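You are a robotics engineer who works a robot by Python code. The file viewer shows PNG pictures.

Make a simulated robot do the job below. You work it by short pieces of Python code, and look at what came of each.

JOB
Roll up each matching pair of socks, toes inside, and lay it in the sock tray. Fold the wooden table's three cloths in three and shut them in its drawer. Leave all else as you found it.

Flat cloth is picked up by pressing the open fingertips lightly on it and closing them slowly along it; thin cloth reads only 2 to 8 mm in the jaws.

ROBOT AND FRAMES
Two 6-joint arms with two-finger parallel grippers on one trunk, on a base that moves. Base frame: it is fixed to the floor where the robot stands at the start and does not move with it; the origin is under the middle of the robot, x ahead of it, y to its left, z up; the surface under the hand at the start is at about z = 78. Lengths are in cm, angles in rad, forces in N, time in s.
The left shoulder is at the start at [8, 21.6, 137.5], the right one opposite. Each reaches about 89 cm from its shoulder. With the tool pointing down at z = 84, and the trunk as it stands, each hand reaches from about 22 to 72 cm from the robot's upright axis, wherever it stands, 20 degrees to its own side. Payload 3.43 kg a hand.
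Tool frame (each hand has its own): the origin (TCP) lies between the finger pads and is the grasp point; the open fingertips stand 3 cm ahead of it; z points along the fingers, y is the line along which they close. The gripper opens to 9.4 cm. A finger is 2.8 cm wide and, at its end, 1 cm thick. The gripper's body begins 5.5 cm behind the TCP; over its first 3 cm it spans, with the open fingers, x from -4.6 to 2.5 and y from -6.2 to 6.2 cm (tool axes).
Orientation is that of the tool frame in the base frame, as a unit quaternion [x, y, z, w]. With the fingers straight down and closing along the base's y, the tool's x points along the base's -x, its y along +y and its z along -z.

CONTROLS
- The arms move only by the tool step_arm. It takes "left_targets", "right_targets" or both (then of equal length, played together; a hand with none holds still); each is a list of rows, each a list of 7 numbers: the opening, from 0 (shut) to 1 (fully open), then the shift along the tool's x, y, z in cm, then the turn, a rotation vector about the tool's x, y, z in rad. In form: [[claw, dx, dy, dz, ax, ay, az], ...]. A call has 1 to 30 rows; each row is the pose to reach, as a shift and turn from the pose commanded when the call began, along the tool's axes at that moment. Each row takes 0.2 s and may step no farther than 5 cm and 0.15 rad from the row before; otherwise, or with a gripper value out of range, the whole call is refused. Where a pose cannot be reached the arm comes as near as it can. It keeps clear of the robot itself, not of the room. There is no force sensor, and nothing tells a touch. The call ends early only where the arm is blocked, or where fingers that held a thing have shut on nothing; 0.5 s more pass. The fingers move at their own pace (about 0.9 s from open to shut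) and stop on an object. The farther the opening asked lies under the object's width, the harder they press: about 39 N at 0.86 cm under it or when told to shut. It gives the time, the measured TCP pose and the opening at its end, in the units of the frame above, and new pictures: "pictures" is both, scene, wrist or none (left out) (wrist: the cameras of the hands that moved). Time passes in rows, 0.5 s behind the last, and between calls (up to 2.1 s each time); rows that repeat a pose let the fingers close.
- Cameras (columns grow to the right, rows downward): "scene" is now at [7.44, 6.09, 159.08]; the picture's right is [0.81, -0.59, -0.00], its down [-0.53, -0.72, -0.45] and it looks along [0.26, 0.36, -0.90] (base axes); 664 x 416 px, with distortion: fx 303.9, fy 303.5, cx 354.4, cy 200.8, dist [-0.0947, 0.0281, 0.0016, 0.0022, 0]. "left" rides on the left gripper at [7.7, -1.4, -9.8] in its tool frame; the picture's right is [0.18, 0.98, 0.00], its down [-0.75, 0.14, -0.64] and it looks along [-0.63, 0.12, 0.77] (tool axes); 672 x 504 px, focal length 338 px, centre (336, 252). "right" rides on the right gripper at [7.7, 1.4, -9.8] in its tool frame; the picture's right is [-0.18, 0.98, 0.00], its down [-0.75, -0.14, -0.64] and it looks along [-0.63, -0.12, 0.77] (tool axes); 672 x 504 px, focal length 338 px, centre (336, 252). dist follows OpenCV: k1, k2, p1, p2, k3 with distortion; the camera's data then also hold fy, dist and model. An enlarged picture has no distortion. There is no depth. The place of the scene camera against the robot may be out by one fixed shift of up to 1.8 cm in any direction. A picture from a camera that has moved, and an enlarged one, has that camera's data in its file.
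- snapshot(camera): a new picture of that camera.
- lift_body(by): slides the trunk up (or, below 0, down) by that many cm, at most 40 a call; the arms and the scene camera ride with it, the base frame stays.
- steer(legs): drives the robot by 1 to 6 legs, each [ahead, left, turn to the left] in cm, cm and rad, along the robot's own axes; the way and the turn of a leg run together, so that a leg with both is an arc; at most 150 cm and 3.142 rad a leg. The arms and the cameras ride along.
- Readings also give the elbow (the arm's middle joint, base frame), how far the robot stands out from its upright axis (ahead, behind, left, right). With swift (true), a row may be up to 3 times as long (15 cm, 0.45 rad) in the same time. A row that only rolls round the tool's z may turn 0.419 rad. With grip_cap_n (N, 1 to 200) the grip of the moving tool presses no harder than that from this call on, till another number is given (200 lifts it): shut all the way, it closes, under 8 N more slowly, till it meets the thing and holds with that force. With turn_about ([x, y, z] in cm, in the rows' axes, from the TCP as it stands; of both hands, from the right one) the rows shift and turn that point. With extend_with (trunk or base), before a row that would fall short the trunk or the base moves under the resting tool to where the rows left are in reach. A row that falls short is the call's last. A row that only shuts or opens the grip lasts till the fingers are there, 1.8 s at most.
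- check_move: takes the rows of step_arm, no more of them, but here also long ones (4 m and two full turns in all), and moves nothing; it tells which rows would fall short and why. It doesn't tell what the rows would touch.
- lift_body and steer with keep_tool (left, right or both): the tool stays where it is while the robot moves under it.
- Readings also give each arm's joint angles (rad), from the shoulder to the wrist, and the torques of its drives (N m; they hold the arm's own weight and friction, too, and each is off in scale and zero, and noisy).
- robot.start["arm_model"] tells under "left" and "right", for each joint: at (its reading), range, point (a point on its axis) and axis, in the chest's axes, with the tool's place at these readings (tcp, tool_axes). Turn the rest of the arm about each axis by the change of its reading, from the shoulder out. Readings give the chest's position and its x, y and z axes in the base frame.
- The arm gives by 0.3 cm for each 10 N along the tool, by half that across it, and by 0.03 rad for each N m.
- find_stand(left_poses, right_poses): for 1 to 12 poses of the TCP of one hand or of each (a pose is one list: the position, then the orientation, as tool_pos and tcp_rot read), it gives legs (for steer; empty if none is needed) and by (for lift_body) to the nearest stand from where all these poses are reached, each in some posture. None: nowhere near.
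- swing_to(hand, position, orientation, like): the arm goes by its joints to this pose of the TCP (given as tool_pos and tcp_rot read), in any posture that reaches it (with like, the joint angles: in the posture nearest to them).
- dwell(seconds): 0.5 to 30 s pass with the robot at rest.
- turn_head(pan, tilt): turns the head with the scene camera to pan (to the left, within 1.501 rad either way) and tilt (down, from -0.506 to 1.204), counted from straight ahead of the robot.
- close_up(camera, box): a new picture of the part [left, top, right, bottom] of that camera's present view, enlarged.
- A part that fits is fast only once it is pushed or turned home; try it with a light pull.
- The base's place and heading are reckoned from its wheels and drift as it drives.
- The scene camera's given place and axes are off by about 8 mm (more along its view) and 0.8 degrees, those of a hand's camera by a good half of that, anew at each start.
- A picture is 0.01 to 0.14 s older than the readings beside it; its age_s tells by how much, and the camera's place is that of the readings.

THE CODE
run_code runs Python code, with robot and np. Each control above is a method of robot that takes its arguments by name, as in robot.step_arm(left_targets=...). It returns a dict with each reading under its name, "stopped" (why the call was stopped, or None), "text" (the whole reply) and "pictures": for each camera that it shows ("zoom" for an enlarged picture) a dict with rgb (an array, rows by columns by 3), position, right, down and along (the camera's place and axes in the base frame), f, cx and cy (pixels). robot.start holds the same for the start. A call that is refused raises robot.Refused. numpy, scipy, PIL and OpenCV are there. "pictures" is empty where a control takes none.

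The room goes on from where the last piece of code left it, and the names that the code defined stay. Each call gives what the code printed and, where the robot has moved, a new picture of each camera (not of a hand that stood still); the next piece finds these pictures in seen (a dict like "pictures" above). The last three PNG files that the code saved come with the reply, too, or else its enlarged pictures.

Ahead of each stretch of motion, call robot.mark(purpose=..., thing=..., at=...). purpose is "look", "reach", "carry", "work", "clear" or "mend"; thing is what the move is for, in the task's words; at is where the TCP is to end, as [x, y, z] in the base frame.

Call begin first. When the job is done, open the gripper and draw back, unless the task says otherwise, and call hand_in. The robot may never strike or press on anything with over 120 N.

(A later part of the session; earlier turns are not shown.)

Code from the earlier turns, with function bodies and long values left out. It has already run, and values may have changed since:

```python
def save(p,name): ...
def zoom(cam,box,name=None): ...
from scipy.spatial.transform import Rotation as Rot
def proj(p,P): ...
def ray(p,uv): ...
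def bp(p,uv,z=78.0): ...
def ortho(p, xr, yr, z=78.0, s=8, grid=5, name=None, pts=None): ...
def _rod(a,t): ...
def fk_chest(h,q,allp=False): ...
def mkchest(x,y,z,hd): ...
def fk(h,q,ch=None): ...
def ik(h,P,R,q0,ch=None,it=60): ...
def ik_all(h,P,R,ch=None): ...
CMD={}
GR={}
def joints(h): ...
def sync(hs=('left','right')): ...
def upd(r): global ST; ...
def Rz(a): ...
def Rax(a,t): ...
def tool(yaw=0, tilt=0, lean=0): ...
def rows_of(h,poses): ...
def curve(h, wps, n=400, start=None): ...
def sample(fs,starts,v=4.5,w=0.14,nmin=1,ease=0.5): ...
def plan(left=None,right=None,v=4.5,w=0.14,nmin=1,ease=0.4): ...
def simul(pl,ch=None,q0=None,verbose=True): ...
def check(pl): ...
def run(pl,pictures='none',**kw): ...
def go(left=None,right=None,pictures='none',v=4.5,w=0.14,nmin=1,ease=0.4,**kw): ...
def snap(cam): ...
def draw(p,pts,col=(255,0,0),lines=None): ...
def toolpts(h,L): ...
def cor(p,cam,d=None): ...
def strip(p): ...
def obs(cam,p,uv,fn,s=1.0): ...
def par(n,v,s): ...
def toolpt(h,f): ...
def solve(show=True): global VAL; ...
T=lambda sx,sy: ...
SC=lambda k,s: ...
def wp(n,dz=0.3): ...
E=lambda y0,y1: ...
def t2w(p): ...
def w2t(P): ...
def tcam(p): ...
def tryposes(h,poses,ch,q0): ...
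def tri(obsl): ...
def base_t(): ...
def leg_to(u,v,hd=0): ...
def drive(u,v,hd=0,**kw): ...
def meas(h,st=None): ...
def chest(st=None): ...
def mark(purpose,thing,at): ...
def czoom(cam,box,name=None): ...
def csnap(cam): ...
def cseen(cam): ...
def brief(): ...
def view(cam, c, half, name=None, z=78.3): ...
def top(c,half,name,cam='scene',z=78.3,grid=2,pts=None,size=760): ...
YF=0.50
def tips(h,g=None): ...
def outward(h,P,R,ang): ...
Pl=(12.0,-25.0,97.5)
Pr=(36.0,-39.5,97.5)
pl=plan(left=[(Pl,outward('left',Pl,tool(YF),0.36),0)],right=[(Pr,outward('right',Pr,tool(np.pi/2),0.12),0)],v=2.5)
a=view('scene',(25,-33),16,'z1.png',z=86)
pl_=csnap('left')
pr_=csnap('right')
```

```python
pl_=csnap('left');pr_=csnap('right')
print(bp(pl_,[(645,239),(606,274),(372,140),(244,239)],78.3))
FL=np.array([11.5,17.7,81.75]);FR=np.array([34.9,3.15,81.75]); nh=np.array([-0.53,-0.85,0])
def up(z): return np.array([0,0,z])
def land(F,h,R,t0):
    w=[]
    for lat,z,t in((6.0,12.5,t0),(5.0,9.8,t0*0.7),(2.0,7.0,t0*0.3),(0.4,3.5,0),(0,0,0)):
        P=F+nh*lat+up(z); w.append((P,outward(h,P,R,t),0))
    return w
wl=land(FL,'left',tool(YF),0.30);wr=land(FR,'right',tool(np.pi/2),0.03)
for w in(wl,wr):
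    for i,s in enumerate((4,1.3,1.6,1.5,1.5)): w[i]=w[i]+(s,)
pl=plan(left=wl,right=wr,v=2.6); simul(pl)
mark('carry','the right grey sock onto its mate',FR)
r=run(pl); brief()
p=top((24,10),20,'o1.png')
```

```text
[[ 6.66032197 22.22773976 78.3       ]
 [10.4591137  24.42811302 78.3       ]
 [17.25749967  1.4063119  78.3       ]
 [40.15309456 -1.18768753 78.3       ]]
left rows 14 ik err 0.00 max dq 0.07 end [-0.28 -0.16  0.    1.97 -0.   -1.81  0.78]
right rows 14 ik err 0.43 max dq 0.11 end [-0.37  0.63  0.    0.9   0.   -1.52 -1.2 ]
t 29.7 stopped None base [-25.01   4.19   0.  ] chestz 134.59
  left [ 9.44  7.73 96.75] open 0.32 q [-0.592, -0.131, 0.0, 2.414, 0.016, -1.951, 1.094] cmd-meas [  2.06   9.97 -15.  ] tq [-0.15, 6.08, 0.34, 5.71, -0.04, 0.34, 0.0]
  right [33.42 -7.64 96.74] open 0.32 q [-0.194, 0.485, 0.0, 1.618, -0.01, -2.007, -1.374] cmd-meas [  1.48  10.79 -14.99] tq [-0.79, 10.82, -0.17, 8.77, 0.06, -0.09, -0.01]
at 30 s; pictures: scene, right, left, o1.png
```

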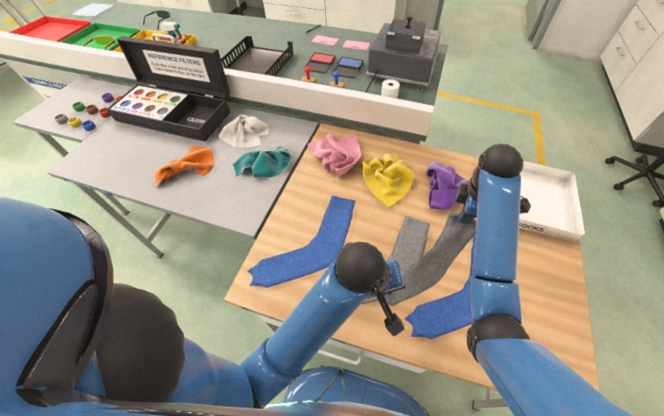

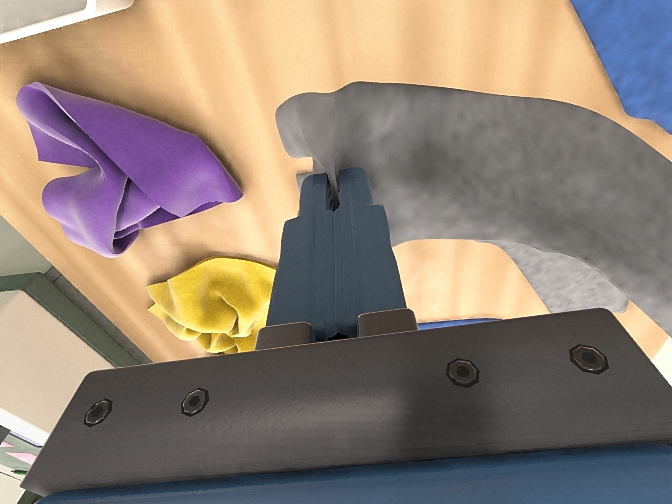

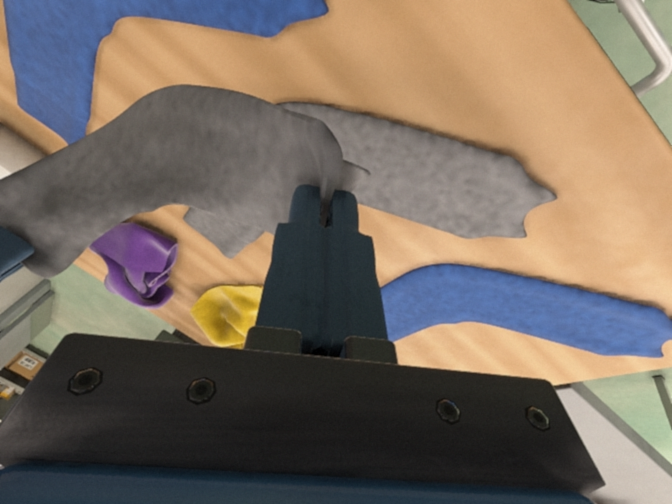

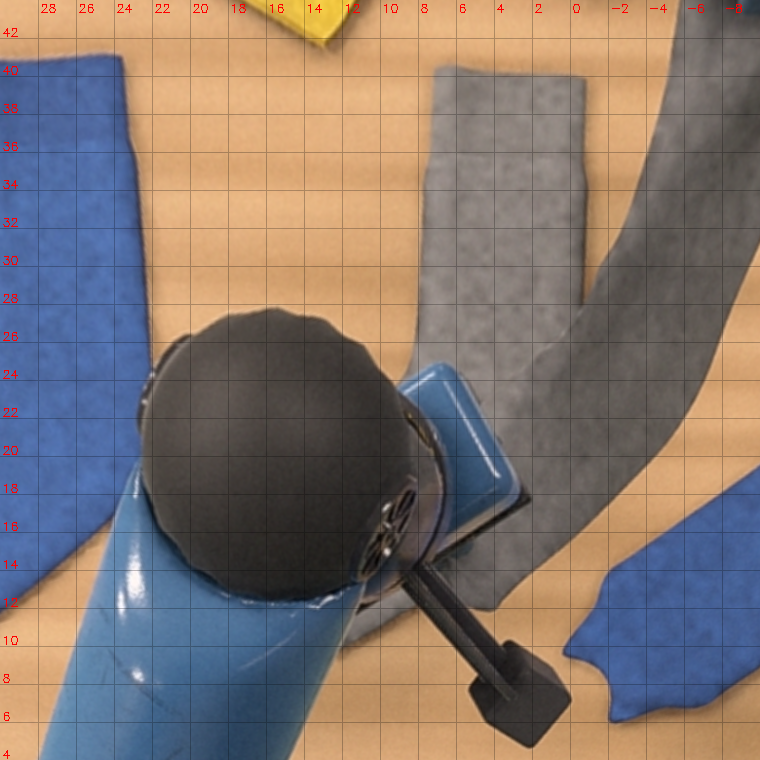

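```python
print(r['text'][:400])
def run(pl,pictures='none',tol=1.2,force=False,**kw):
    if not force:
        for h,ps in pl.items():
            q=joints(h)
            for k,(P,R,g) in enumerate(ps):
                q,e=ik(h,P,R,q)
                if e>0.1: raise RuntimeError('%s row %d not reached by my model: %.2f %s'%(h,k,e,np.round(q,2)))
    n=len(next(iter(pl.values()))); i=0; r=None
    while i<n:
        j=min(n,i+30)
        if 30<n-i<60: j=i+(n-i+1)//2
        for h,ps in pl.items():
            for k in range(i,j):
                if Rot.from_matrix(CMD[h][1].T@ps[k][1]).magnitude()>2.9: j=k;break
        a={h+'_targets':rows_of(h,ps[i:j]) for h,ps in pl.items()}
        r=upd(robot.step_arm(**a,pictures=pictures if j==n else 'none',**kw))
        bad=False
        for h,ps in pl.items():
            CMD[h]=(np.array(ps[j-1][0],float),ps[j-1][1]); GR[h]=ps[j-1][2]
            if np.linalg.norm(CMD[h][0]-meas(h)[0])>tol or Rot.from_matrix(CMD[h][1].T@meas(h)[1]).magnitude()>0.08: bad=True
        if r['stopped'] or bad or not r['text'].startswith('t:'):
            print('NOTE',r['stopped'],r['text'].split('left_tool_pos')[0])
            if r['stopped'] or bad:
                sync(list(pl)); raise RuntimeError('move ended early')
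        i=j
    return r
sync()
wl=land(FL,'left',tool(YF),0.30);wr=land(FR,'right',tool(np.pi/2),0.08)
for w in(wl,wr):
    for i,s in enumerate((2,1.3,1.6,1.5,1.5)): w[i]=w[i]+(s,)
pl=plan(left=wl,right=wr,v=2.6); q=simul(pl); print(q['right'][:,5].min(),q['left'][:,5].min())
r=run(pl); brief()
p=top((24,10),20,'o1.png')
```

```text
t: 29.7
left_tool_pos: [37.92, 30.85, 96.75]
left_tcp_rot: [-0.347, 0.923, -0.115, 0.119]
left_opening: 0.32
left_joint angles: [-0.592, -0.131, 0.0, 2.414, 0.016, -1.951, 1.094]
left_joint torques: [-0.15, 6.08, 0.34, 5.71, -0.04, 0.34, 0.0]
left_elbow: [7.1, 43.0, 98.2]
right_tool_pos: [64.71, 21.17, 96.74]
right_tcp_rot: [0.778, -0.627, 0.027, -0.04]
right_opening: 0.32
right_joint angles: [-0.
left rows 10 ik err 0.00 max dq 0.08 end [-0.28 -0.16  0.    1.97  0.   -1.81  0.78]
right rows 10 ik err 0.00 max dq 0.13 end [-0.37  0.63  0.    0.9  -0.   -1.52 -1.2 ]
-2.000741602348815 -1.9440465136092138
t 33.2 stopped None base [-25.01   4.19   0.  ] chestz 134.59
  left [11.45 17.74 81.78] open 0.32 q [-0.278, -0.161, 0.0, 1.976, 0.0, -1.81, 0.784] cmd-meas [ 0.05 -0.04 -0.03] tq [0.65, 5.46, 0.37, 6.71, 0.0, 0.09, -0.07]
  right [34.76  3.15 81.85] open 0.32 q [-0.375, 0.62, 0.0, 0.913, 0.002, -1.531, -1.199] cmd-meas [ 0.14 -0.   -0.1 ] tq [0.18, 12.08, -0.13, 8.72, -0.03, -0.25, -0.03]
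at 33 s; pictures: scene, right, left, o1.png
```

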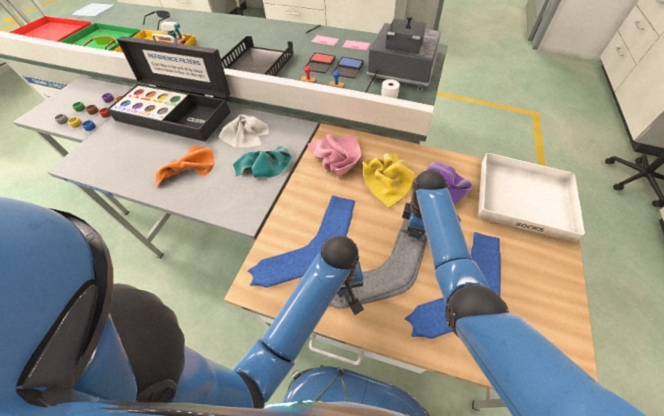

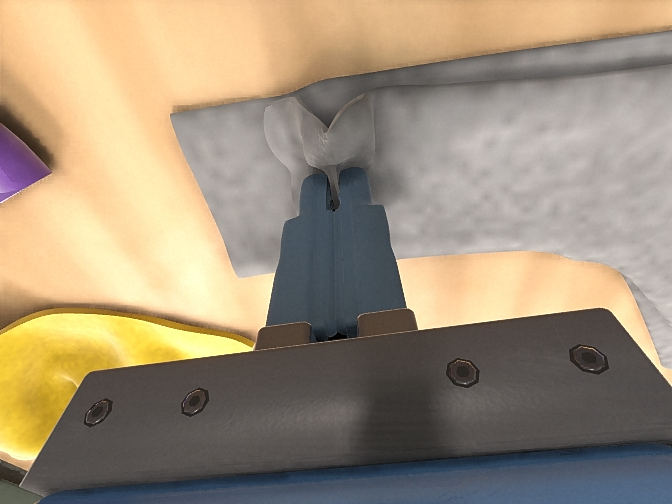

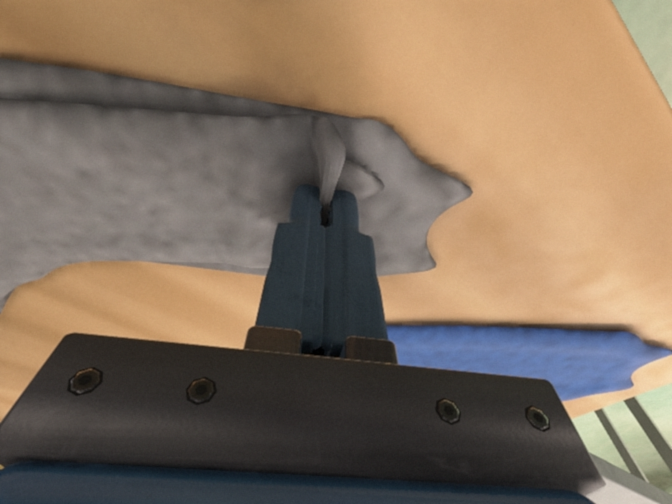

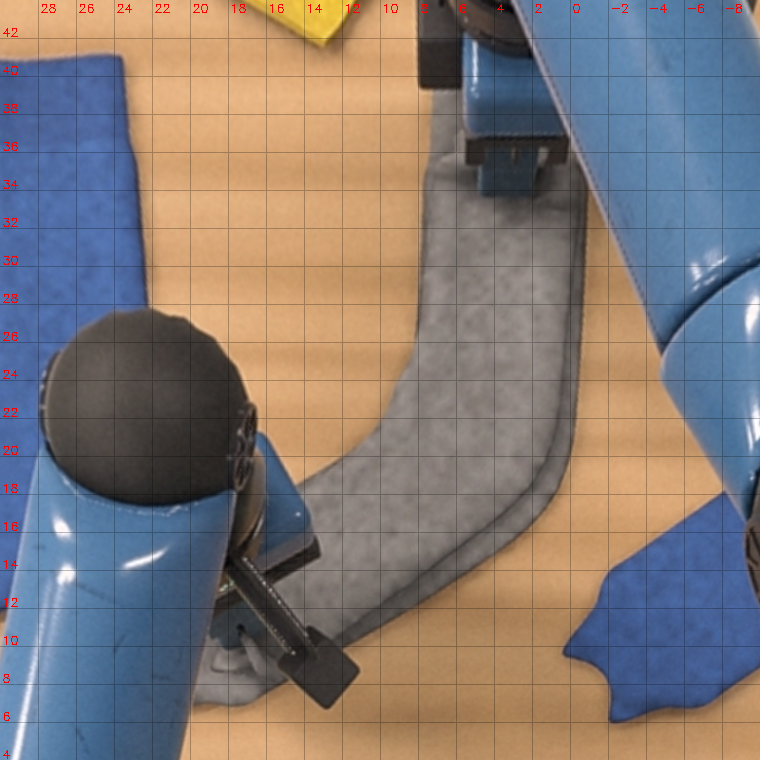

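```python
fd=np.array([0.48,-0.877,0])
mark('clear','the grey socks',FR+np.array([2.1,0,0]))
r=go(left=[(FL-fd*0.3,None,0.2,1),(FL-fd*2.1,None,0.5,2),(FL-fd*2.1+up(1.5),None,0.52,1.3)],right=[(FR+np.array([0.3,0,0]),None,0.2,1),(FR+np.array([2.1,0,0]),None,0.5,2),(FR+np.array([2.1,0,1.5]),None,0.52,1.3)],nmin=9,ease=0); brief()
a=czoom('right',[150,60,490,315],'z1.png');b=czoom('left',[200,70,540,325],'z2.png')
```

```text
t 35.4 stopped None base [-25.01   4.19   0.  ] chestz 134.59
  left [10.42 19.53 83.29] open 4.79 q [-0.23, -0.194, 0.0, 2.053, -0.005, -1.857, 0.733] cmd-meas [ 0.07  0.02 -0.04] tq [0.03, 5.12, 0.38, 6.27, -0.02, 0.06, -0.03]
  right [36.9   3.14 83.25] open 4.82 q [-0.361, 0.705, 0.0, 0.805, 0.002, -1.515, -1.213] cmd-meas [0.1  0.01 0.  ] tq [-0.43, 13.61, -0.24, 9.19, 0.04, -0.22, 0.01]
at 35 s; pictures: scene, right, left, z1.png, z2.png
```

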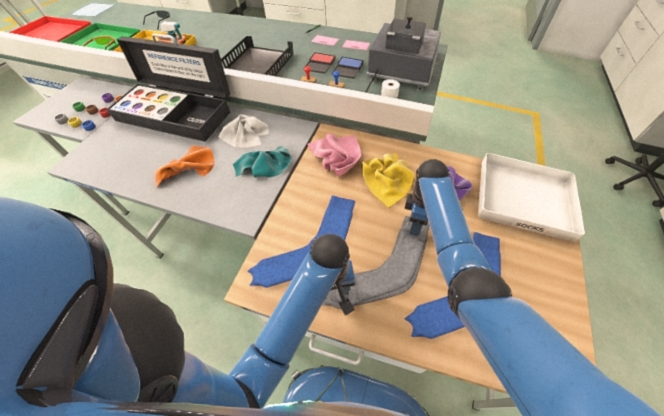

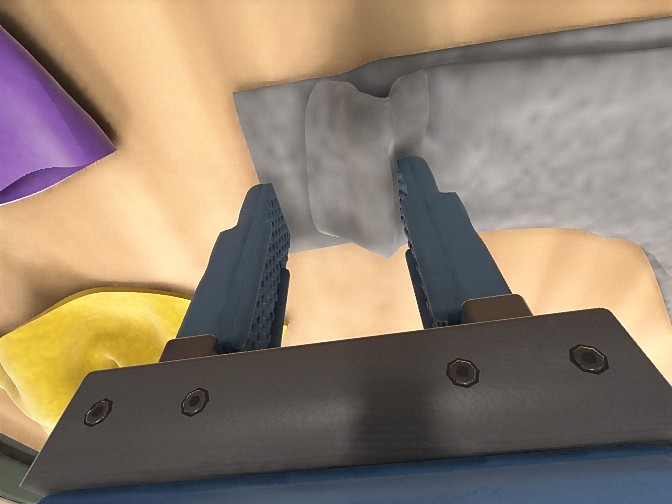

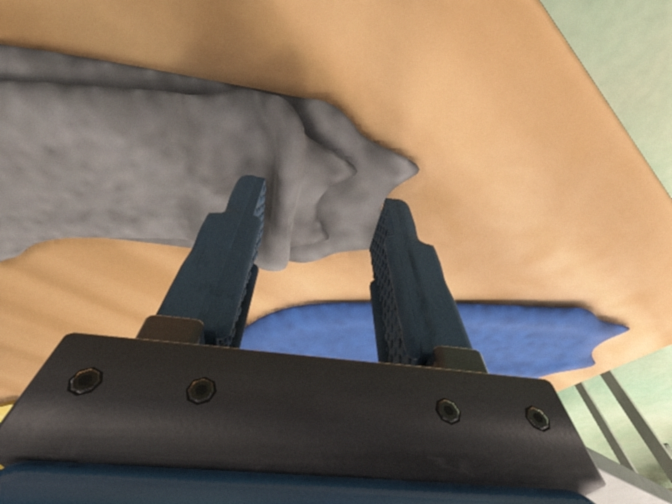

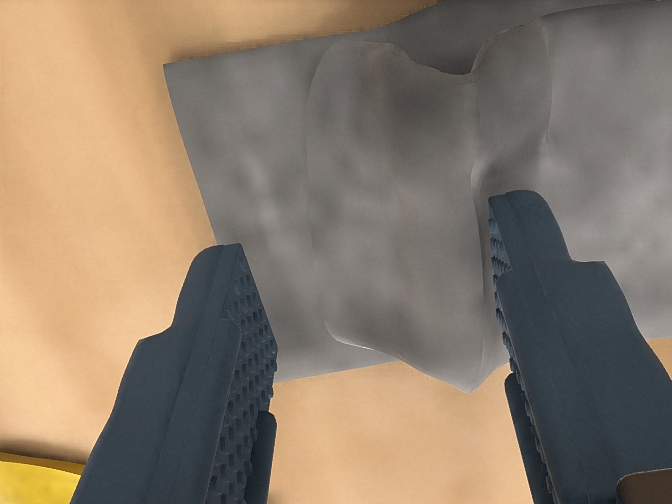

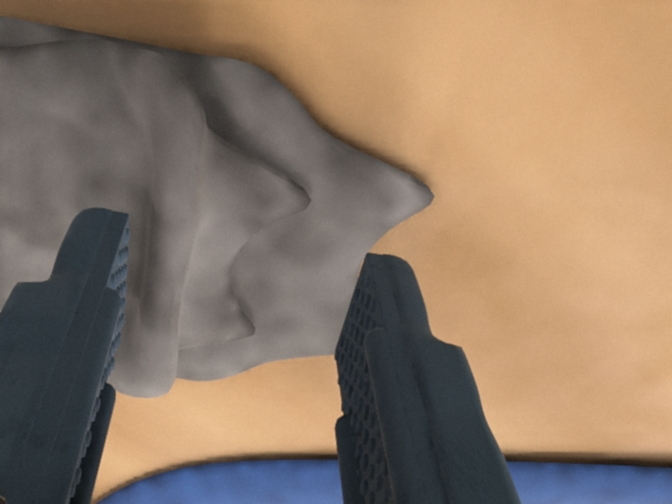

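```python
def bpl(p,uv,P0,n):
    d=ray(p,uv); n=np.array(n,float); t=((np.array(P0,float)-p['position'])@n)/(d@n); return p['position']+t[:,None]*d
print('cuff near edge');print(np.round(bpl(a,[(600,8),(550,20),(520,25),(475,70),(400,50),(340,42),(310,100)],(0,-0.6,0),(0,1,0)),1))
print('cuff far edge');print(np.round(bpl(a,[(470,390),(400,358),(330,340),(640,340),(280,380)],(0,7.3,0),(0,1,0)),1))
N=np.array([8.95,22.6,0]); nd=np.array([0.877,0.48,0])
def sn(P): P=np.atleast_2d(P); return np.round(np.c_[(P-N)@fd,(P-N)@nd,P[:,2]],1)
print('toe');print(sn(bp(b,[(432,197),(310,200),(250,335),(230,285),(372,250)],78.5)))
print(sn(bpl(b,[(150,395),(178,380),(115,390)],N+nd*4,nd)))
print(sn(meas('left')[0]))
x=czoom('right',[280,55,450,182],'z1.png');y=czoom('left',[210,80,440,275],'z2.png')
```

```text
cuff near edge
[[31.7 -0.6 78.4]
 [32.7 -0.6 78.5]
 [33.2 -0.6 78.4]
 [34.4 -0.6 80.6]
 [35.6 -0.6 78.4]
 [36.8 -0.6 76.8]
 [37.3 -0.6 80.4]]
cuff far edge
[[35.1  7.3 79.8]
 [36.8  7.3 78. ]
 [38.8  7.3 76.7]
 [30.6  7.3 78.9]
 [40.2  7.3 78.2]]
toe
[[-0.7 -2.2 78.5]
 [ 2.1 -1.6 78.5]
 [ 2.7  2.6 78.5]
 [ 3.5  1.1 78.5]
 [ 0.3 -0.5 78.5]]
[[ 5.1  4.  79.9]
 [ 4.5  4.  79.1]
 [ 6.1  4.  79.8]]
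[[ 3.4 -0.2 83.3]]
at 35 s; pictures: z1.png, z2.png
```

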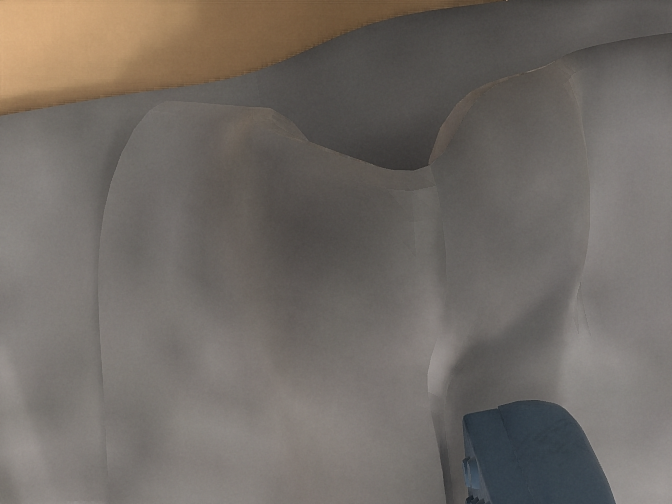

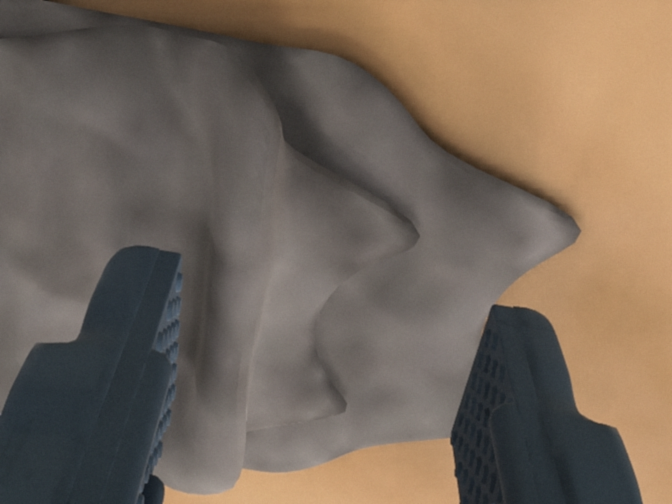

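```python
Z=np.array([0,0,1.])
def dirv(a): return np.array([np.cos(a),np.sin(a),0])
AF=np.arctan2(fd[1],fd[0])
def toolS(a,phi,side=1):
    # closing along heading a; body leans toward +a by phi; side=+1: camera on the right of a
    return Rax(np.cross(Z,dirv(a)),phi)@tool(a+side*np.pi/2)
def tipP(T,R): return np.array(T,float)-3*R[:,2]
for h in('left','right'):
  for a,c in((AF,N+fd*7),(AF,N+fd*16),(-0.5,(21,5,0)),(0,(30,3.3,0))):
    for side in(1,-1):
      out=[]
      for phi in(-0.6,0,0.5,0.75,1.0):
        R=toolS(a,phi,side); P=tipP(np.array(c)+up(80),R); s=ik_all(h,P,R)
        out.append(np.round(min(s,key=lambda q:abs(q[4])+0.2*abs(q[6]))[4:],1).tolist() if s else None)
      print(h,round(a,2),np.round(c[:2]),side,out)
```

```text
left -1.07 [12. 16.] 1 [[0.6, -1.4, 0.4], [0.0, -1.9, 0.8], None, None, None]
left -1.07 [12. 16.] -1 [[0.6, -1.4, -2.7], [0.0, -1.9, -2.3], None, None, None]
left -1.07 [17.  9.] 1 [[0.5, -1.3, 0.7], [0.0, -1.8, 1.0], None, None, None]
left -1.07 [17.  9.] -1 [[0.5, -1.3, -2.5], [0.0, -1.8, -2.2], None, None, None]
left -0.5 [21  5] 1 [[-0.0, -1.1, 1.6], [0.0, -1.8, 1.6], [0.0, -2.0, 1.6], None, None]
left -0.5 [21  5] -1 [[-0.0, -1.1, -1.6], [-0.0, -1.8, -1.6], [0.0, -2.0, -1.6], None, None]
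left 0 [30.  3.] 1 [[-0.3, -1.2, 2.2], [0.0, -1.7, 2.0], None, None, None]
left 0 [30.  3.] -1 [[-0.3, -1.2, -0.9], [0.0, -1.7, -1.1], None, None, None]
right -1.07 [12. 16.] 1 [[-0.5, -1.9, 0.5], [-0.0, -1.8, 0.4], [0.5, -1.7, 0.2], [0.8, -1.6, 0.0], [1.0, -1.6, -0.1]]
right -1.07 [12. 16.] -1 [[-0.5, -1.9, -2.6], [-0.0, -1.8, -2.8], [0.5, -1.7, -3.0], [-2.4, 1.6, 0.0], [1.0, -1.6, 3.0]]
right -1.07 [17.  9.] 1 [[-0.6, -1.9, 0.3], [-0.0, -1.8, 0.2], [0.5, -1.8, -0.0], [0.7, -1.7, -0.1], [1.0, -1.8, -0.3]]
right -1.07 [17.  9.] -1 [[-0.6, -1.9, -2.8], [-0.0, -1.8, -3.0], [-2.6, 1.8, -0.0], [0.7, -1.7, 3.0], [1.0, -1.8, 2.9]]
right -0.5 [21  5] 1 [[-0.6, -1.5, -0.3], [-0.0, -1.8, -0.5], [0.4, -1.9, -0.7], [0.5, -1.9, -0.8], None]
right -0.5 [21  5] -1 [[-0.6, -1.5, 2.9], [-0.0, -1.8, 2.6], [0.4, -1.9, 2.5], [0.5, -1.9, 2.4], None]
right 0 [30.  3.] 1 [[-0.3, -1.2, -1.0], [-0.0, -1.7, -1.2], None, None, None]
right 0 [30.  3.] -1 [[-0.3, -1.2, 2.2], [-0.0, -1.7, 2.0], None, None, None]
at 35 s; pictures: none, as the robot has not moved
```

```python
def S(s,n=0,z=0): return N+fd*s+nd*n+up(z)
Rp=toolS(AF,-0.05)
RLs=tool(AF,0.75)
pl=plan(left=[(S(0,0,86.5),tool(0.3,0.1),0.5,2),((3,34,90),tool(-0.5,0.45),0.45,5),((1,39,91),RLs,0.45,5)],
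        right=[((35,3.5,86),None,0.55,2),((21,11,87),tool(0.95),0.63,5),(tipP(S(3.45,0,80.8),Rp),Rp,0.63,5)])
simul(pl); check(pl)
mark('reach','the toes of the grey socks',pl['right'][-1][0])
r=run(pl); brief()
ortho(csnap('right'),(0,22),(8,30),z=78.4,s=30,grid=2,name='o2.png',pts=tips('right'))
```

```text
left rows 18 ik err 8.30 max dq 0.30 end [ 1.17 -0.18  0.    2.13  0.8  -2.01 -1.8 ]
right rows 18 ik err 0.00 max dq 0.15 end [-0.95  0.31  0.    1.47 -0.05 -1.8   0.44]
left hand would fall short: row 8, 9, 10, 11, 12, 13, 14, 15, 16, 17, 18 (row 8: the arm would meet the robot's body; short by 0.9 cm and 0.052 rad; the last pose is in reach with the trunk moved by 15.0 cm; with extend_with the robot looks for a place from which the rows are in reach)
Traceback (most recent call last):
  File "code26", line 9, in <module>
    r=run(pl); brief()
  File "code22", line 9, in run
    if e>0.1: raise RuntimeError('%s row %d not reached by my model: %.2f %s'%(h,k,e,np.round(q,2)))
              ^^^^^^^^^^^^^^^^^^^^^^^^^^^^^^^^^^^^^^^^^^^^^^^^^^^^^^^^^^^^^^^^^^^^^^^^^^^^^^^^^^^^^^
RuntimeError: left row 12 not reached by my model: 0.37 [ 1.04 -0.36  0.    2.31  0.63 -2.01 -1.51]
at 35 s; pictures: scene
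```

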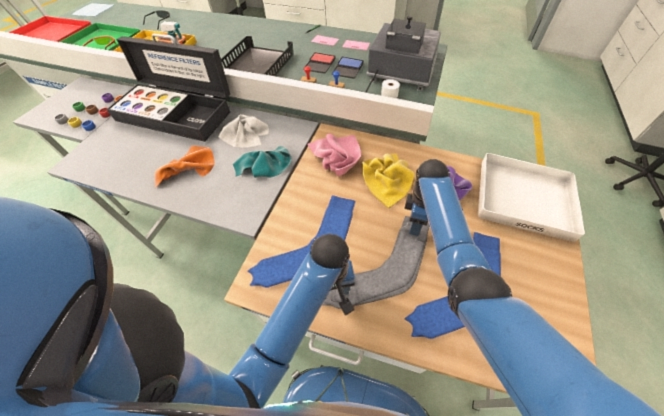

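```python
pl=plan(left=[(S(3,0,85.5),None,0.5,2),((14,36,87),tool(0.25),0.5,5),((15,46,87),tool(0.0),0.5,5)],
        right=[((35,3.5,86),None,0.55,2),((21,11,87),tool(0.95),0.63,5),(tipP(S(3.45,0,80.8),Rp),Rp,0.63,5)])
simul(pl); c=check(pl)
assert 'every row' in c['text']
mark('reach','the toes of the grey socks',pl['right'][-1][0])
r=run(pl); brief()
ortho(csnap('right'),(0,22),(8,30),z=78.4,s=30,grid=2,name='o2.png',pts=tips('right'))
```

```text
left rows 14 ik err 0.01 max dq 0.19 end [ 0.56  0.09  0.    1.87  0.   -1.96 -0.56]
right rows 14 ik err 0.00 max dq 0.20 end [-0.95  0.31  0.    1.47 -0.05 -1.8   0.44]
every row is in reach
t 38.7 stopped None base [-25.01   4.19   0.  ] chestz 134.59
  left [14.96 46.08 87.12] open 4.79 q [0.564, 0.093, 0.0, 1.873, 0.002, -1.962, -0.562] cmd-meas [ 0.04 -0.08 -0.12] tq [-0.24, 9.68, 0.39, 6.69, -0.11, 0.02, -0.01]
  right [10.35 19.62 83.94] open 6.05 q [-0.949, 0.312, 0.0, 1.475, -0.04, -1.812, 0.435] cmd-meas [ 0.18  0.08 -0.14] tq [0.45, 9.72, -0.28, 8.47, 0.11, -0.08, -0.04]
at 39 s; pictures: scene, right, left, o2.png
```

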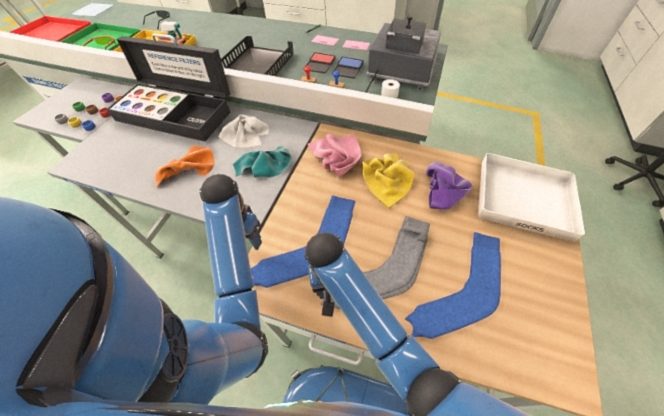

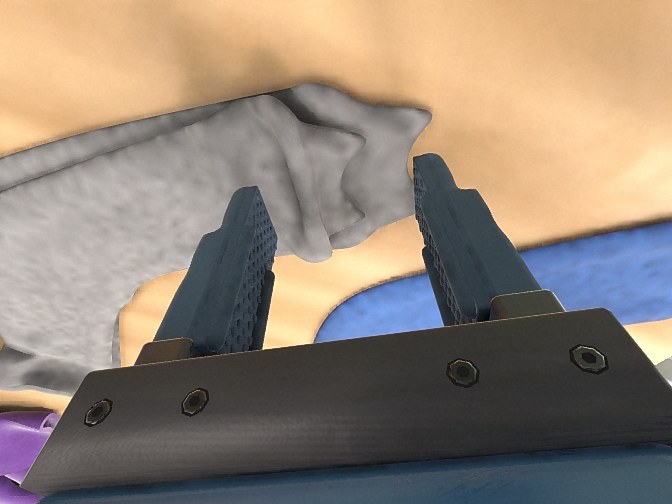

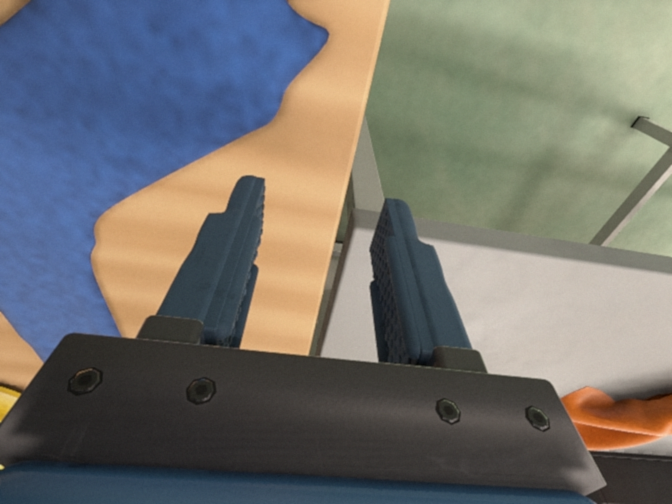

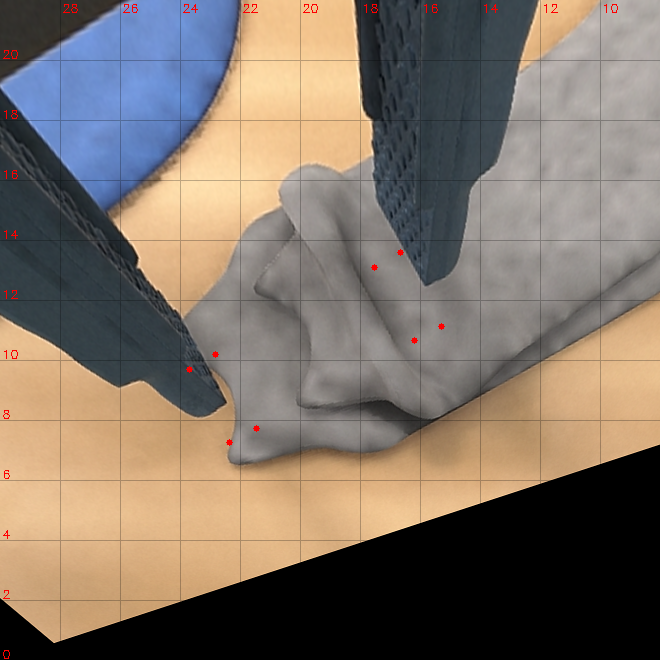

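```python
mark('reach','the toes of the grey socks',tipP(S(3.8,0.2,78.15),Rp))
r=go(right=[(tipP(S(3.8,0.2,78.15),Rp),Rp,0.63)],nmin=4); brief()
def sweep(h,T0,T1,R,g0,g1,n=9,lead=1.0,tail=2):
    ps=[]
    for k in range(1,n+tail+1):
        f=np.clip((k-lead)/n,0,1); fg=np.clip(k/n,0,1)
        ps.append((tipP(T0+(T1-T0)*f,R),R,g0+(g1-g0)*fg))
    return ps
mark('work','roll the grey socks',tipP(S(6.4,0.2,78.25),Rp))
r=run({'right':sweep('right',S(3.8,0.2,78.15),S(6.4,0.2,78.25),Rp,0.63,0.0,tail=1)}); brief()
x=czoom('right',[180,50,500,290],'z1.png')
```

```text
t 40.0 stopped None base [-25.01   4.19   0.  ] chestz 134.59
  left [14.93 46.02 87.13] open 4.79 q [0.564, 0.091, 0.0, 1.874, 0.002, -1.962, -0.562] cmd-meas [ 0.07 -0.02 -0.13] tq [0.16, 10.14, 0.36, 6.32, -0.04, 0.03, -0.04]
  right [10.73 19.44 81.36] open 6.01 q [-0.941, 0.309, 0.0, 1.396, -0.04, -1.731, 0.428] cmd-meas [ 0.15  0.06 -0.21] tq [0.16, 8.78, -0.43, 8.37, 0.0, -0.17, 0.01]
t 42.7 stopped None base [-25.01   4.19   0.  ] chestz 134.59
  left [14.94 46.03 87.12] open 4.79 q [0.564, 0.091, 0.0, 1.874, 0.002, -1.962, -0.562] cmd-meas [ 0.06 -0.03 -0.12] tq [0.18, 10.29, 0.39, 6.47, -0.02, -0.01, -0.05]
  right [11.93 17.22 81.46] open 0.72 q [-0.892, 0.281, 0.0, 1.443, -0.045, -1.747, 0.379] cmd-meas [ 0.2  -0.   -0.21] tq [0.36, 8.04, -0.23, 8.38, -0.16, -0.19, -0.02]
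at 43 s; pictures: scene, right, z1.png
```

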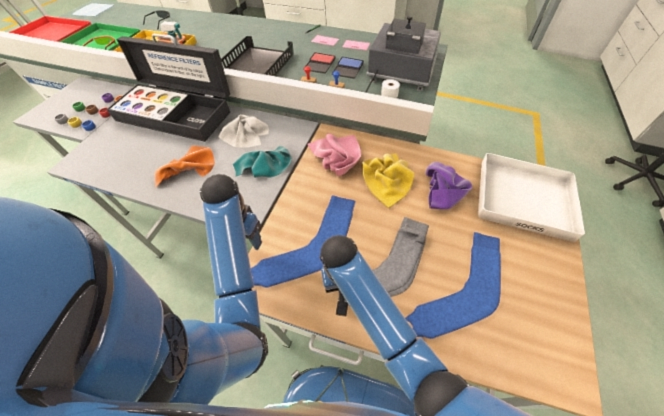

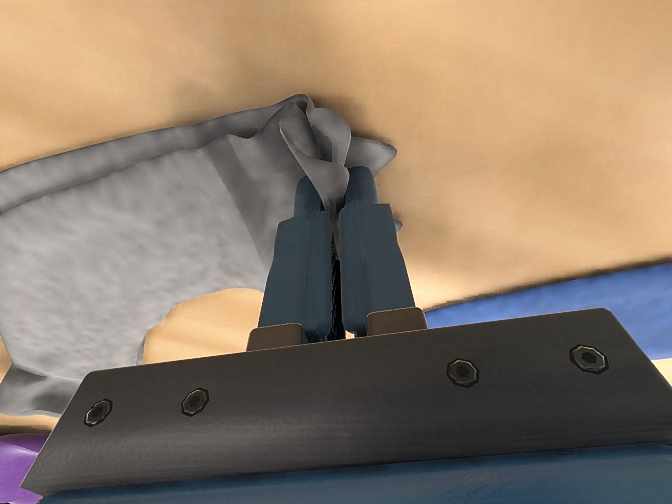

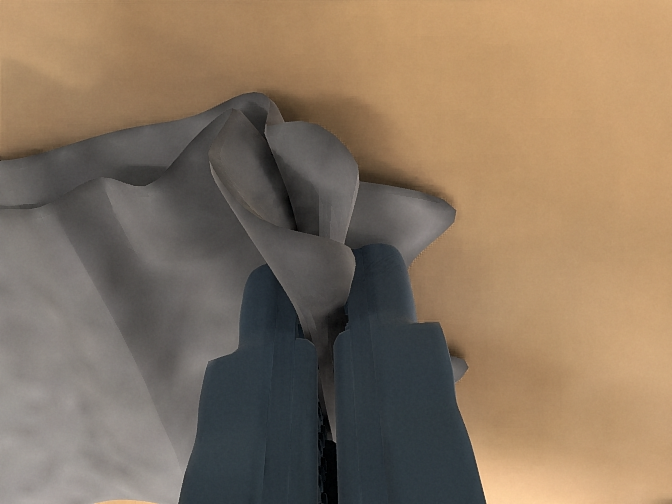

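```python
def W(s,z,phi,g,n=0.2,sh=None,a=None):
    R=toolS(AF if a is None else a,phi); w=(tipP(S(s,n,z),R),R,g); return w+(sh,) if sh else w
pl=plan(right=[W(5.8,79.5,0.1,0,sh=1.5),W(6.9,81.0,0.5,0,sh=3),W(8.3,81.0,0.9,0,sh=3),W(8.7,80.3,1.0,0,sh=1.5)],w=0.12)
mark('work','roll the grey socks',pl['right'][-1][0])
r=run(pl); brief()
x=czoom('right',[180,50,500,290],'z1.png'); y=view('scene',(13,15),10,'z2.png')
```

```text
t 45.7 stopped None base [-25.01   4.19   0.  ] chestz 134.59
  left [14.96 46.02 87.12] open 4.79 q [0.564, 0.091, 0.0, 1.874, 0.002, -1.962, -0.562] cmd-meas [ 0.04 -0.02 -0.12] tq [0.16, 10.27, 0.43, 6.31, -0.03, -0.01, -0.05]
  right [14.42 12.82 82.11] open 0.68 q [-0.36, 0.211, 0.0, 1.262, 0.988, -1.639, -0.157] cmd-meas [ 0.1   0.04 -0.19] tq [-0.49, 7.1, -0.09, 8.52, 1.57, -0.32, -0.03]
at 46 s; pictures: scene, right, z1.png, z2.png
```

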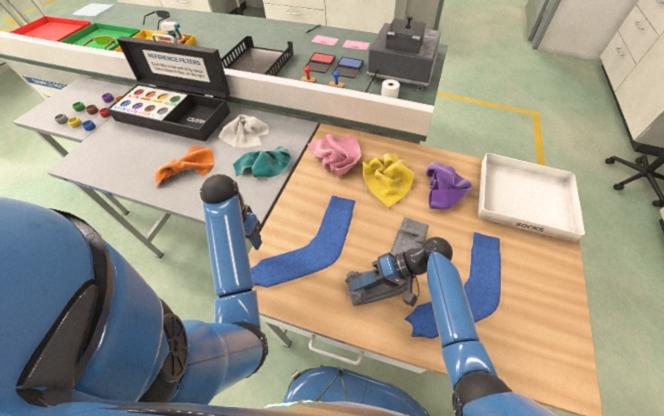

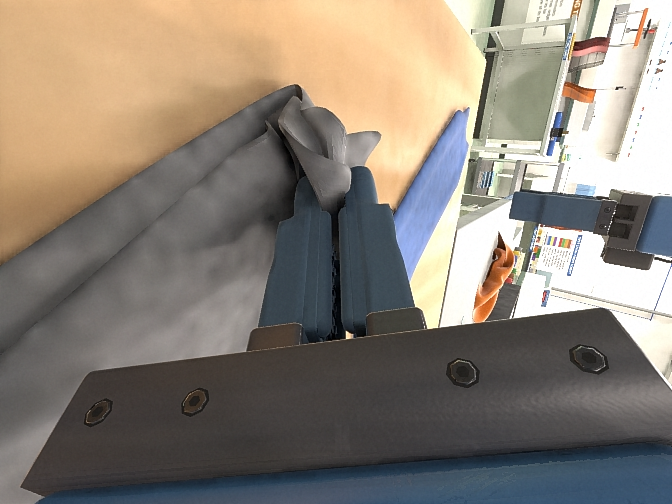

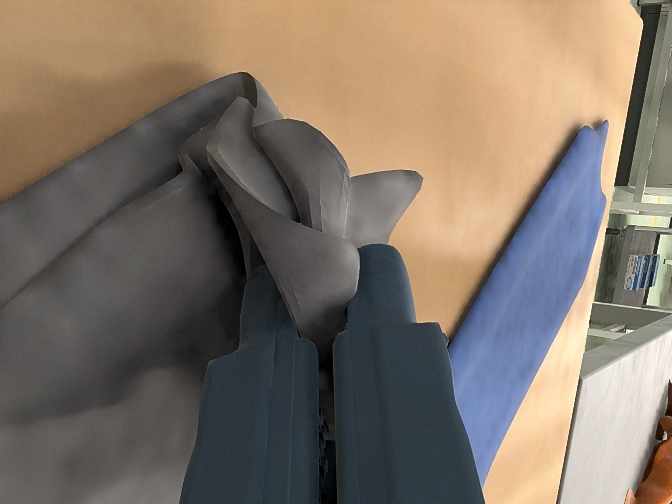

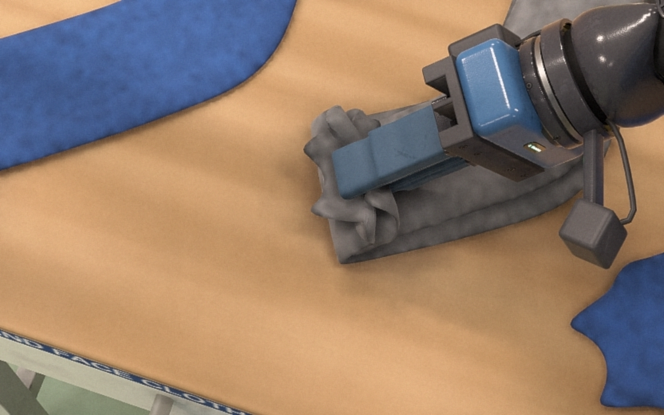

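```python
R1=toolS(AF,1.0); ax=-R1[:,2]; upn=R1[:,1]*np.sign(R1[2,1])
T=S(9.4,0.2,80.2)
pl=plan(right=[(tipP(T,R1),R1,0,1.2),(tipP(T+upn*0.2,R1),R1,0.22,1.5),(tipP(T+upn*0.7,R1),R1,0.24,1.5),(tipP(T+upn*0.6+ax*4,R1),R1,0.3,3),W(12,84,0.45,0.5,sh=4),W(9,83.2,0,0.6,sh=4)],w=0.125,ease=0.2)
mark('work','roll the grey socks',pl['right'][-1][0])
r=run(pl); brief()
x=czoom('right',[160,50,500,305],'z1.png'); y=view('scene',(13,15),10,'z2.png')
```

```text
t 54.9 stopped None base [-25.01   4.19   0.  ] chestz 134.59
  left [14.94 46.04 87.11] open 4.79 q [0.564, 0.091, 0.0, 1.874, 0.002, -1.962, -0.562] cmd-meas [ 0.06 -0.04 -0.11] tq [0.31, 10.24, 0.4, 6.33, 0.02, 0.0, -0.05]
  right [13.35 14.71 86.39] open 5.51 q [-0.808, 0.258, 0.0, 1.63, 0.007, -1.892, 0.305] cmd-meas [ 0.1   0.09 -0.19] tq [-1.03, 8.86, -0.2, 8.77, -0.06, -0.15, 0.07]
at 55 s; pictures: scene, right, z1.png, z2.png
```

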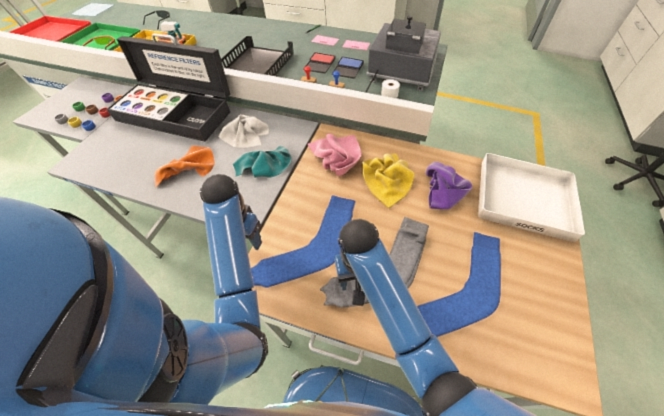

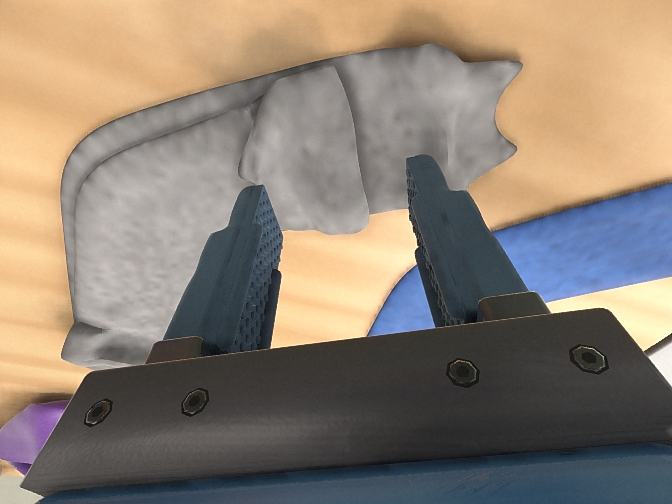

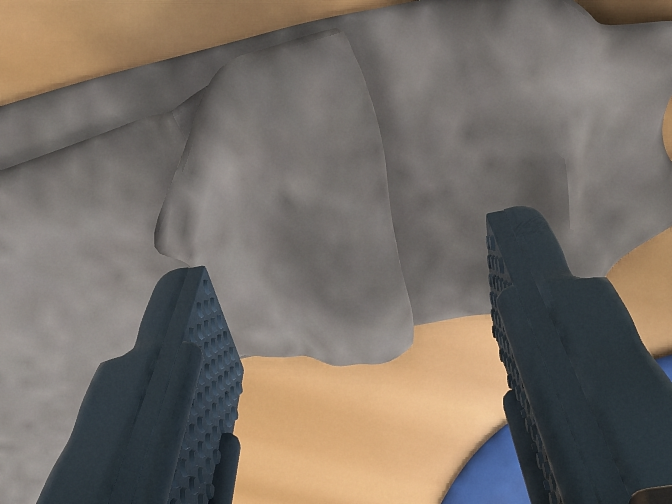

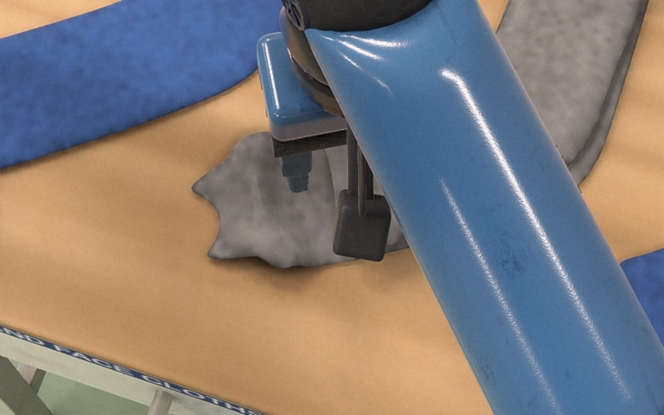

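```python
def fcam(p,O,a):
    q=dict(p); Rr=Rz(a); q['position']=(p['position']-np.array([O[0],O[1],0]))@Rr
    for k in('right','down','along'): q[k]=p[k]@Rr
    return q
pr_=csnap('right'); ortho(fcam(pr_,N,AF),(-3,22),(-10,12),z=78.4,s=30,grid=2,name='o2.png')
print(sn(bp(pr_,[(522,64),(517,150),(496,110)],78.4)))
print(sn(bp(x,[(345,32),(385,170),(412,345),(155,235),(230,65),(245,357)],79.2)))
ps=csnap('scene'); print(sn(bp(y,[(193,188),(208,255),(218,215)],78.4)))
```

```text
[[-0.1 -2.4 78.4]
 [-0.5  1.9 78.4]
 [ 0.8 -0.5 78.4]]
[[ 8.3 -4.1 79.2]
 [ 7.9 -0.9 79.2]
 [ 7.9  4.6 79.2]
 [14.2 -0.3 79.2]
 [11.  -3.9 79.2]
 [13.   4.  79.2]]
[[-0.4  1.6 78.4]
 [ 0.  -2.6 78.4]
 [ 0.9 -0.4 78.4]]
at 55 s; pictures: o2.png
```

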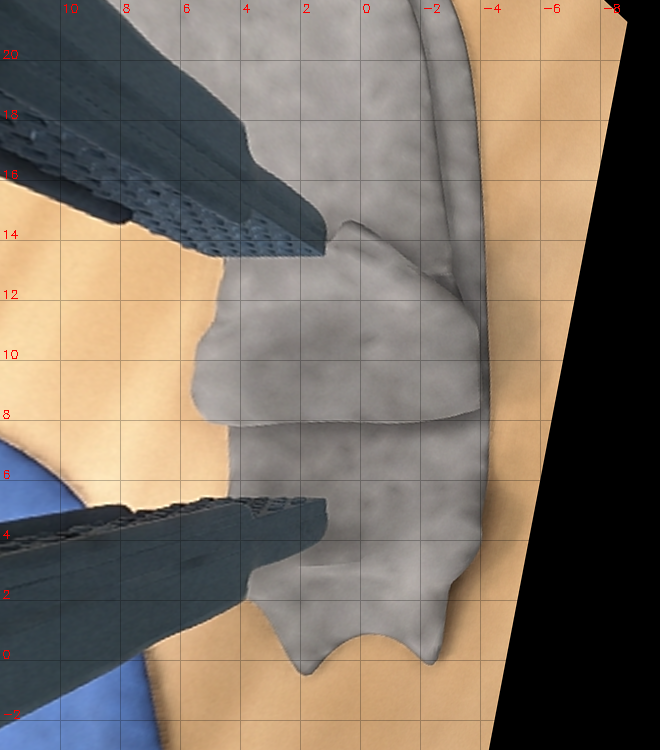

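```python
R0s=toolS(AF,0)
mark('mend','the toe of the lower grey sock',tipP(S(3.2,-0.3,78.05),R0s))
r=go(right=[W(4.0,81.0,0,0.36,n=-0.3,sh=3),W(3.2,79.2,0,0.36,n=-0.3,sh=2),W(3.2,78.05,0,0.36,n=-0.3,sh=1.7)],nmin=7); brief()
r=run({'right':sweep('right',S(3.2,-0.3,78.05),S(4.6,-0.3,78.1),R0s,0.36,0.0,n=5,lead=2,tail=2)}); brief()
x=czoom('right',[180,50,500,290],'z1.png')
if ST['right_opening']>0.15:
    mark('work','roll the grey socks',tipP(S(9.6,0,79.3),R0s))
    r=go(right=[W(5.2,79.8,0,0,n=-0.3,sh=1),W(7.3,80.9,0.05,0,n=-0.1,sh=1),W(9.2,80.2,0.1,0,n=0,sh=1),W(9.6,79.3,0.1,0,n=0,sh=1)],nmin=8); brief()
    x=czoom('right',[180,50,500,290],'z2.png')
```

```text
t 56.7 stopped None base [-25.01   4.19   0.  ] chestz 134.59
  left [14.93 46.02 87.13] open 4.79 q [0.564, 0.091, 0.0, 1.874, 0.002, -1.962, -0.562] cmd-meas [ 0.07 -0.02 -0.13] tq [0.21, 10.04, 0.33, 6.3, -0.03, 0.03, -0.05]
  right [10.09 19.59 81.29] open 3.31 q [-0.934, 0.291, 0.0, 1.422, 0.003, -1.719, 0.431] cmd-meas [ 0.13  0.06 -0.24] tq [-0.09, 8.39, -0.01, 8.48, 0.06, -0.07, -0.02]
t 59.3 stopped None base [-25.01   4.19   0.  ] chestz 134.59
  left [14.95 46.02 87.12] open 4.79 q [0.564, 0.091, 0.0, 1.874, 0.002, -1.962, -0.562] cmd-meas [ 0.05 -0.02 -0.12] tq [0.18, 10.23, 0.38, 6.43, -0.04, 0.0, -0.04]
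  right [10.69 18.34 81.31] open 0.32 q [-0.908, 0.271, 0.0, 1.454, 0.003, -1.726, 0.403] cmd-meas [ 0.21  0.08 -0.21] tq [0.75, 8.53, -0.14, 7.87, -0.17, -0.14, -0.02]
t 61.2 stopped None base [-25.01   4.19   0.  ] chestz 134.59
  left [14.94 46.03 87.12] open 4.79 q [0.564, 0.091, 0.0, 1.874, 0.002, -1.962, -0.562] cmd-meas [ 0.06 -0.03 -0.12] tq [0.17, 10.07, 0.33, 6.27, -0.04, 0.0, -0.05]
  right [13.59 13.89 82.5 ] open 0.32 q [-0.749, 0.216, 0.0, 1.56, 0.099, -1.758, 0.264] cmd-meas [ 0.11  0.02 -0.21] tq [0.5, 7.96, -0.28, 8.81, 0.01, -0.24, -0.01]
at 61 s; pictures: scene, right, z1.png, z2.png
```

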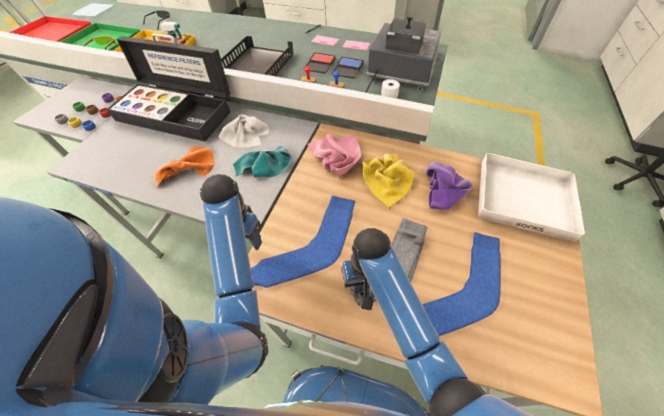

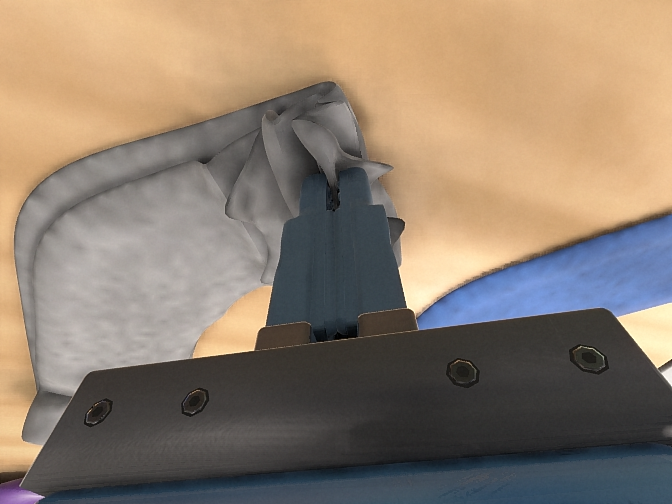

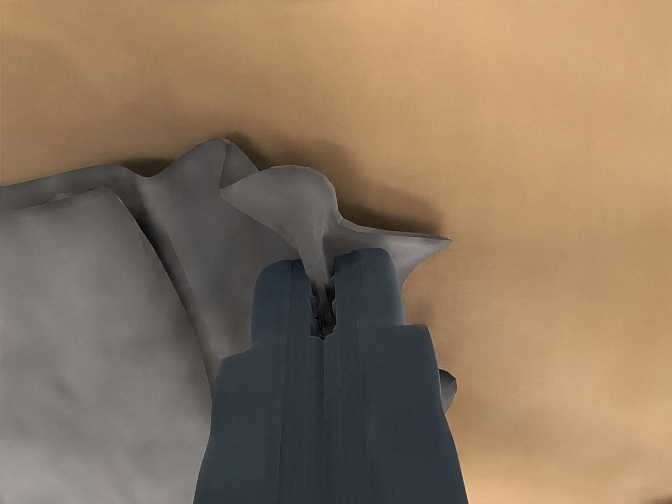

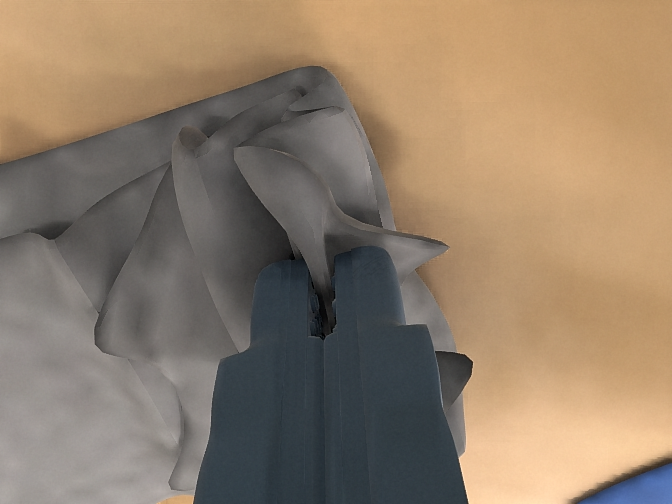

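```python
pr_=czoom('right',[100,20,480,305],'z1.png'); ortho(fcam(pr_,N,AF),(3,23),(-8,10),z=79,s=38,grid=2,name='o2.png')
y=view('scene',(13,15),7,'z2.png')
```

```text
at 61 s; pictures: z1.png, o2.png, z2.png
```

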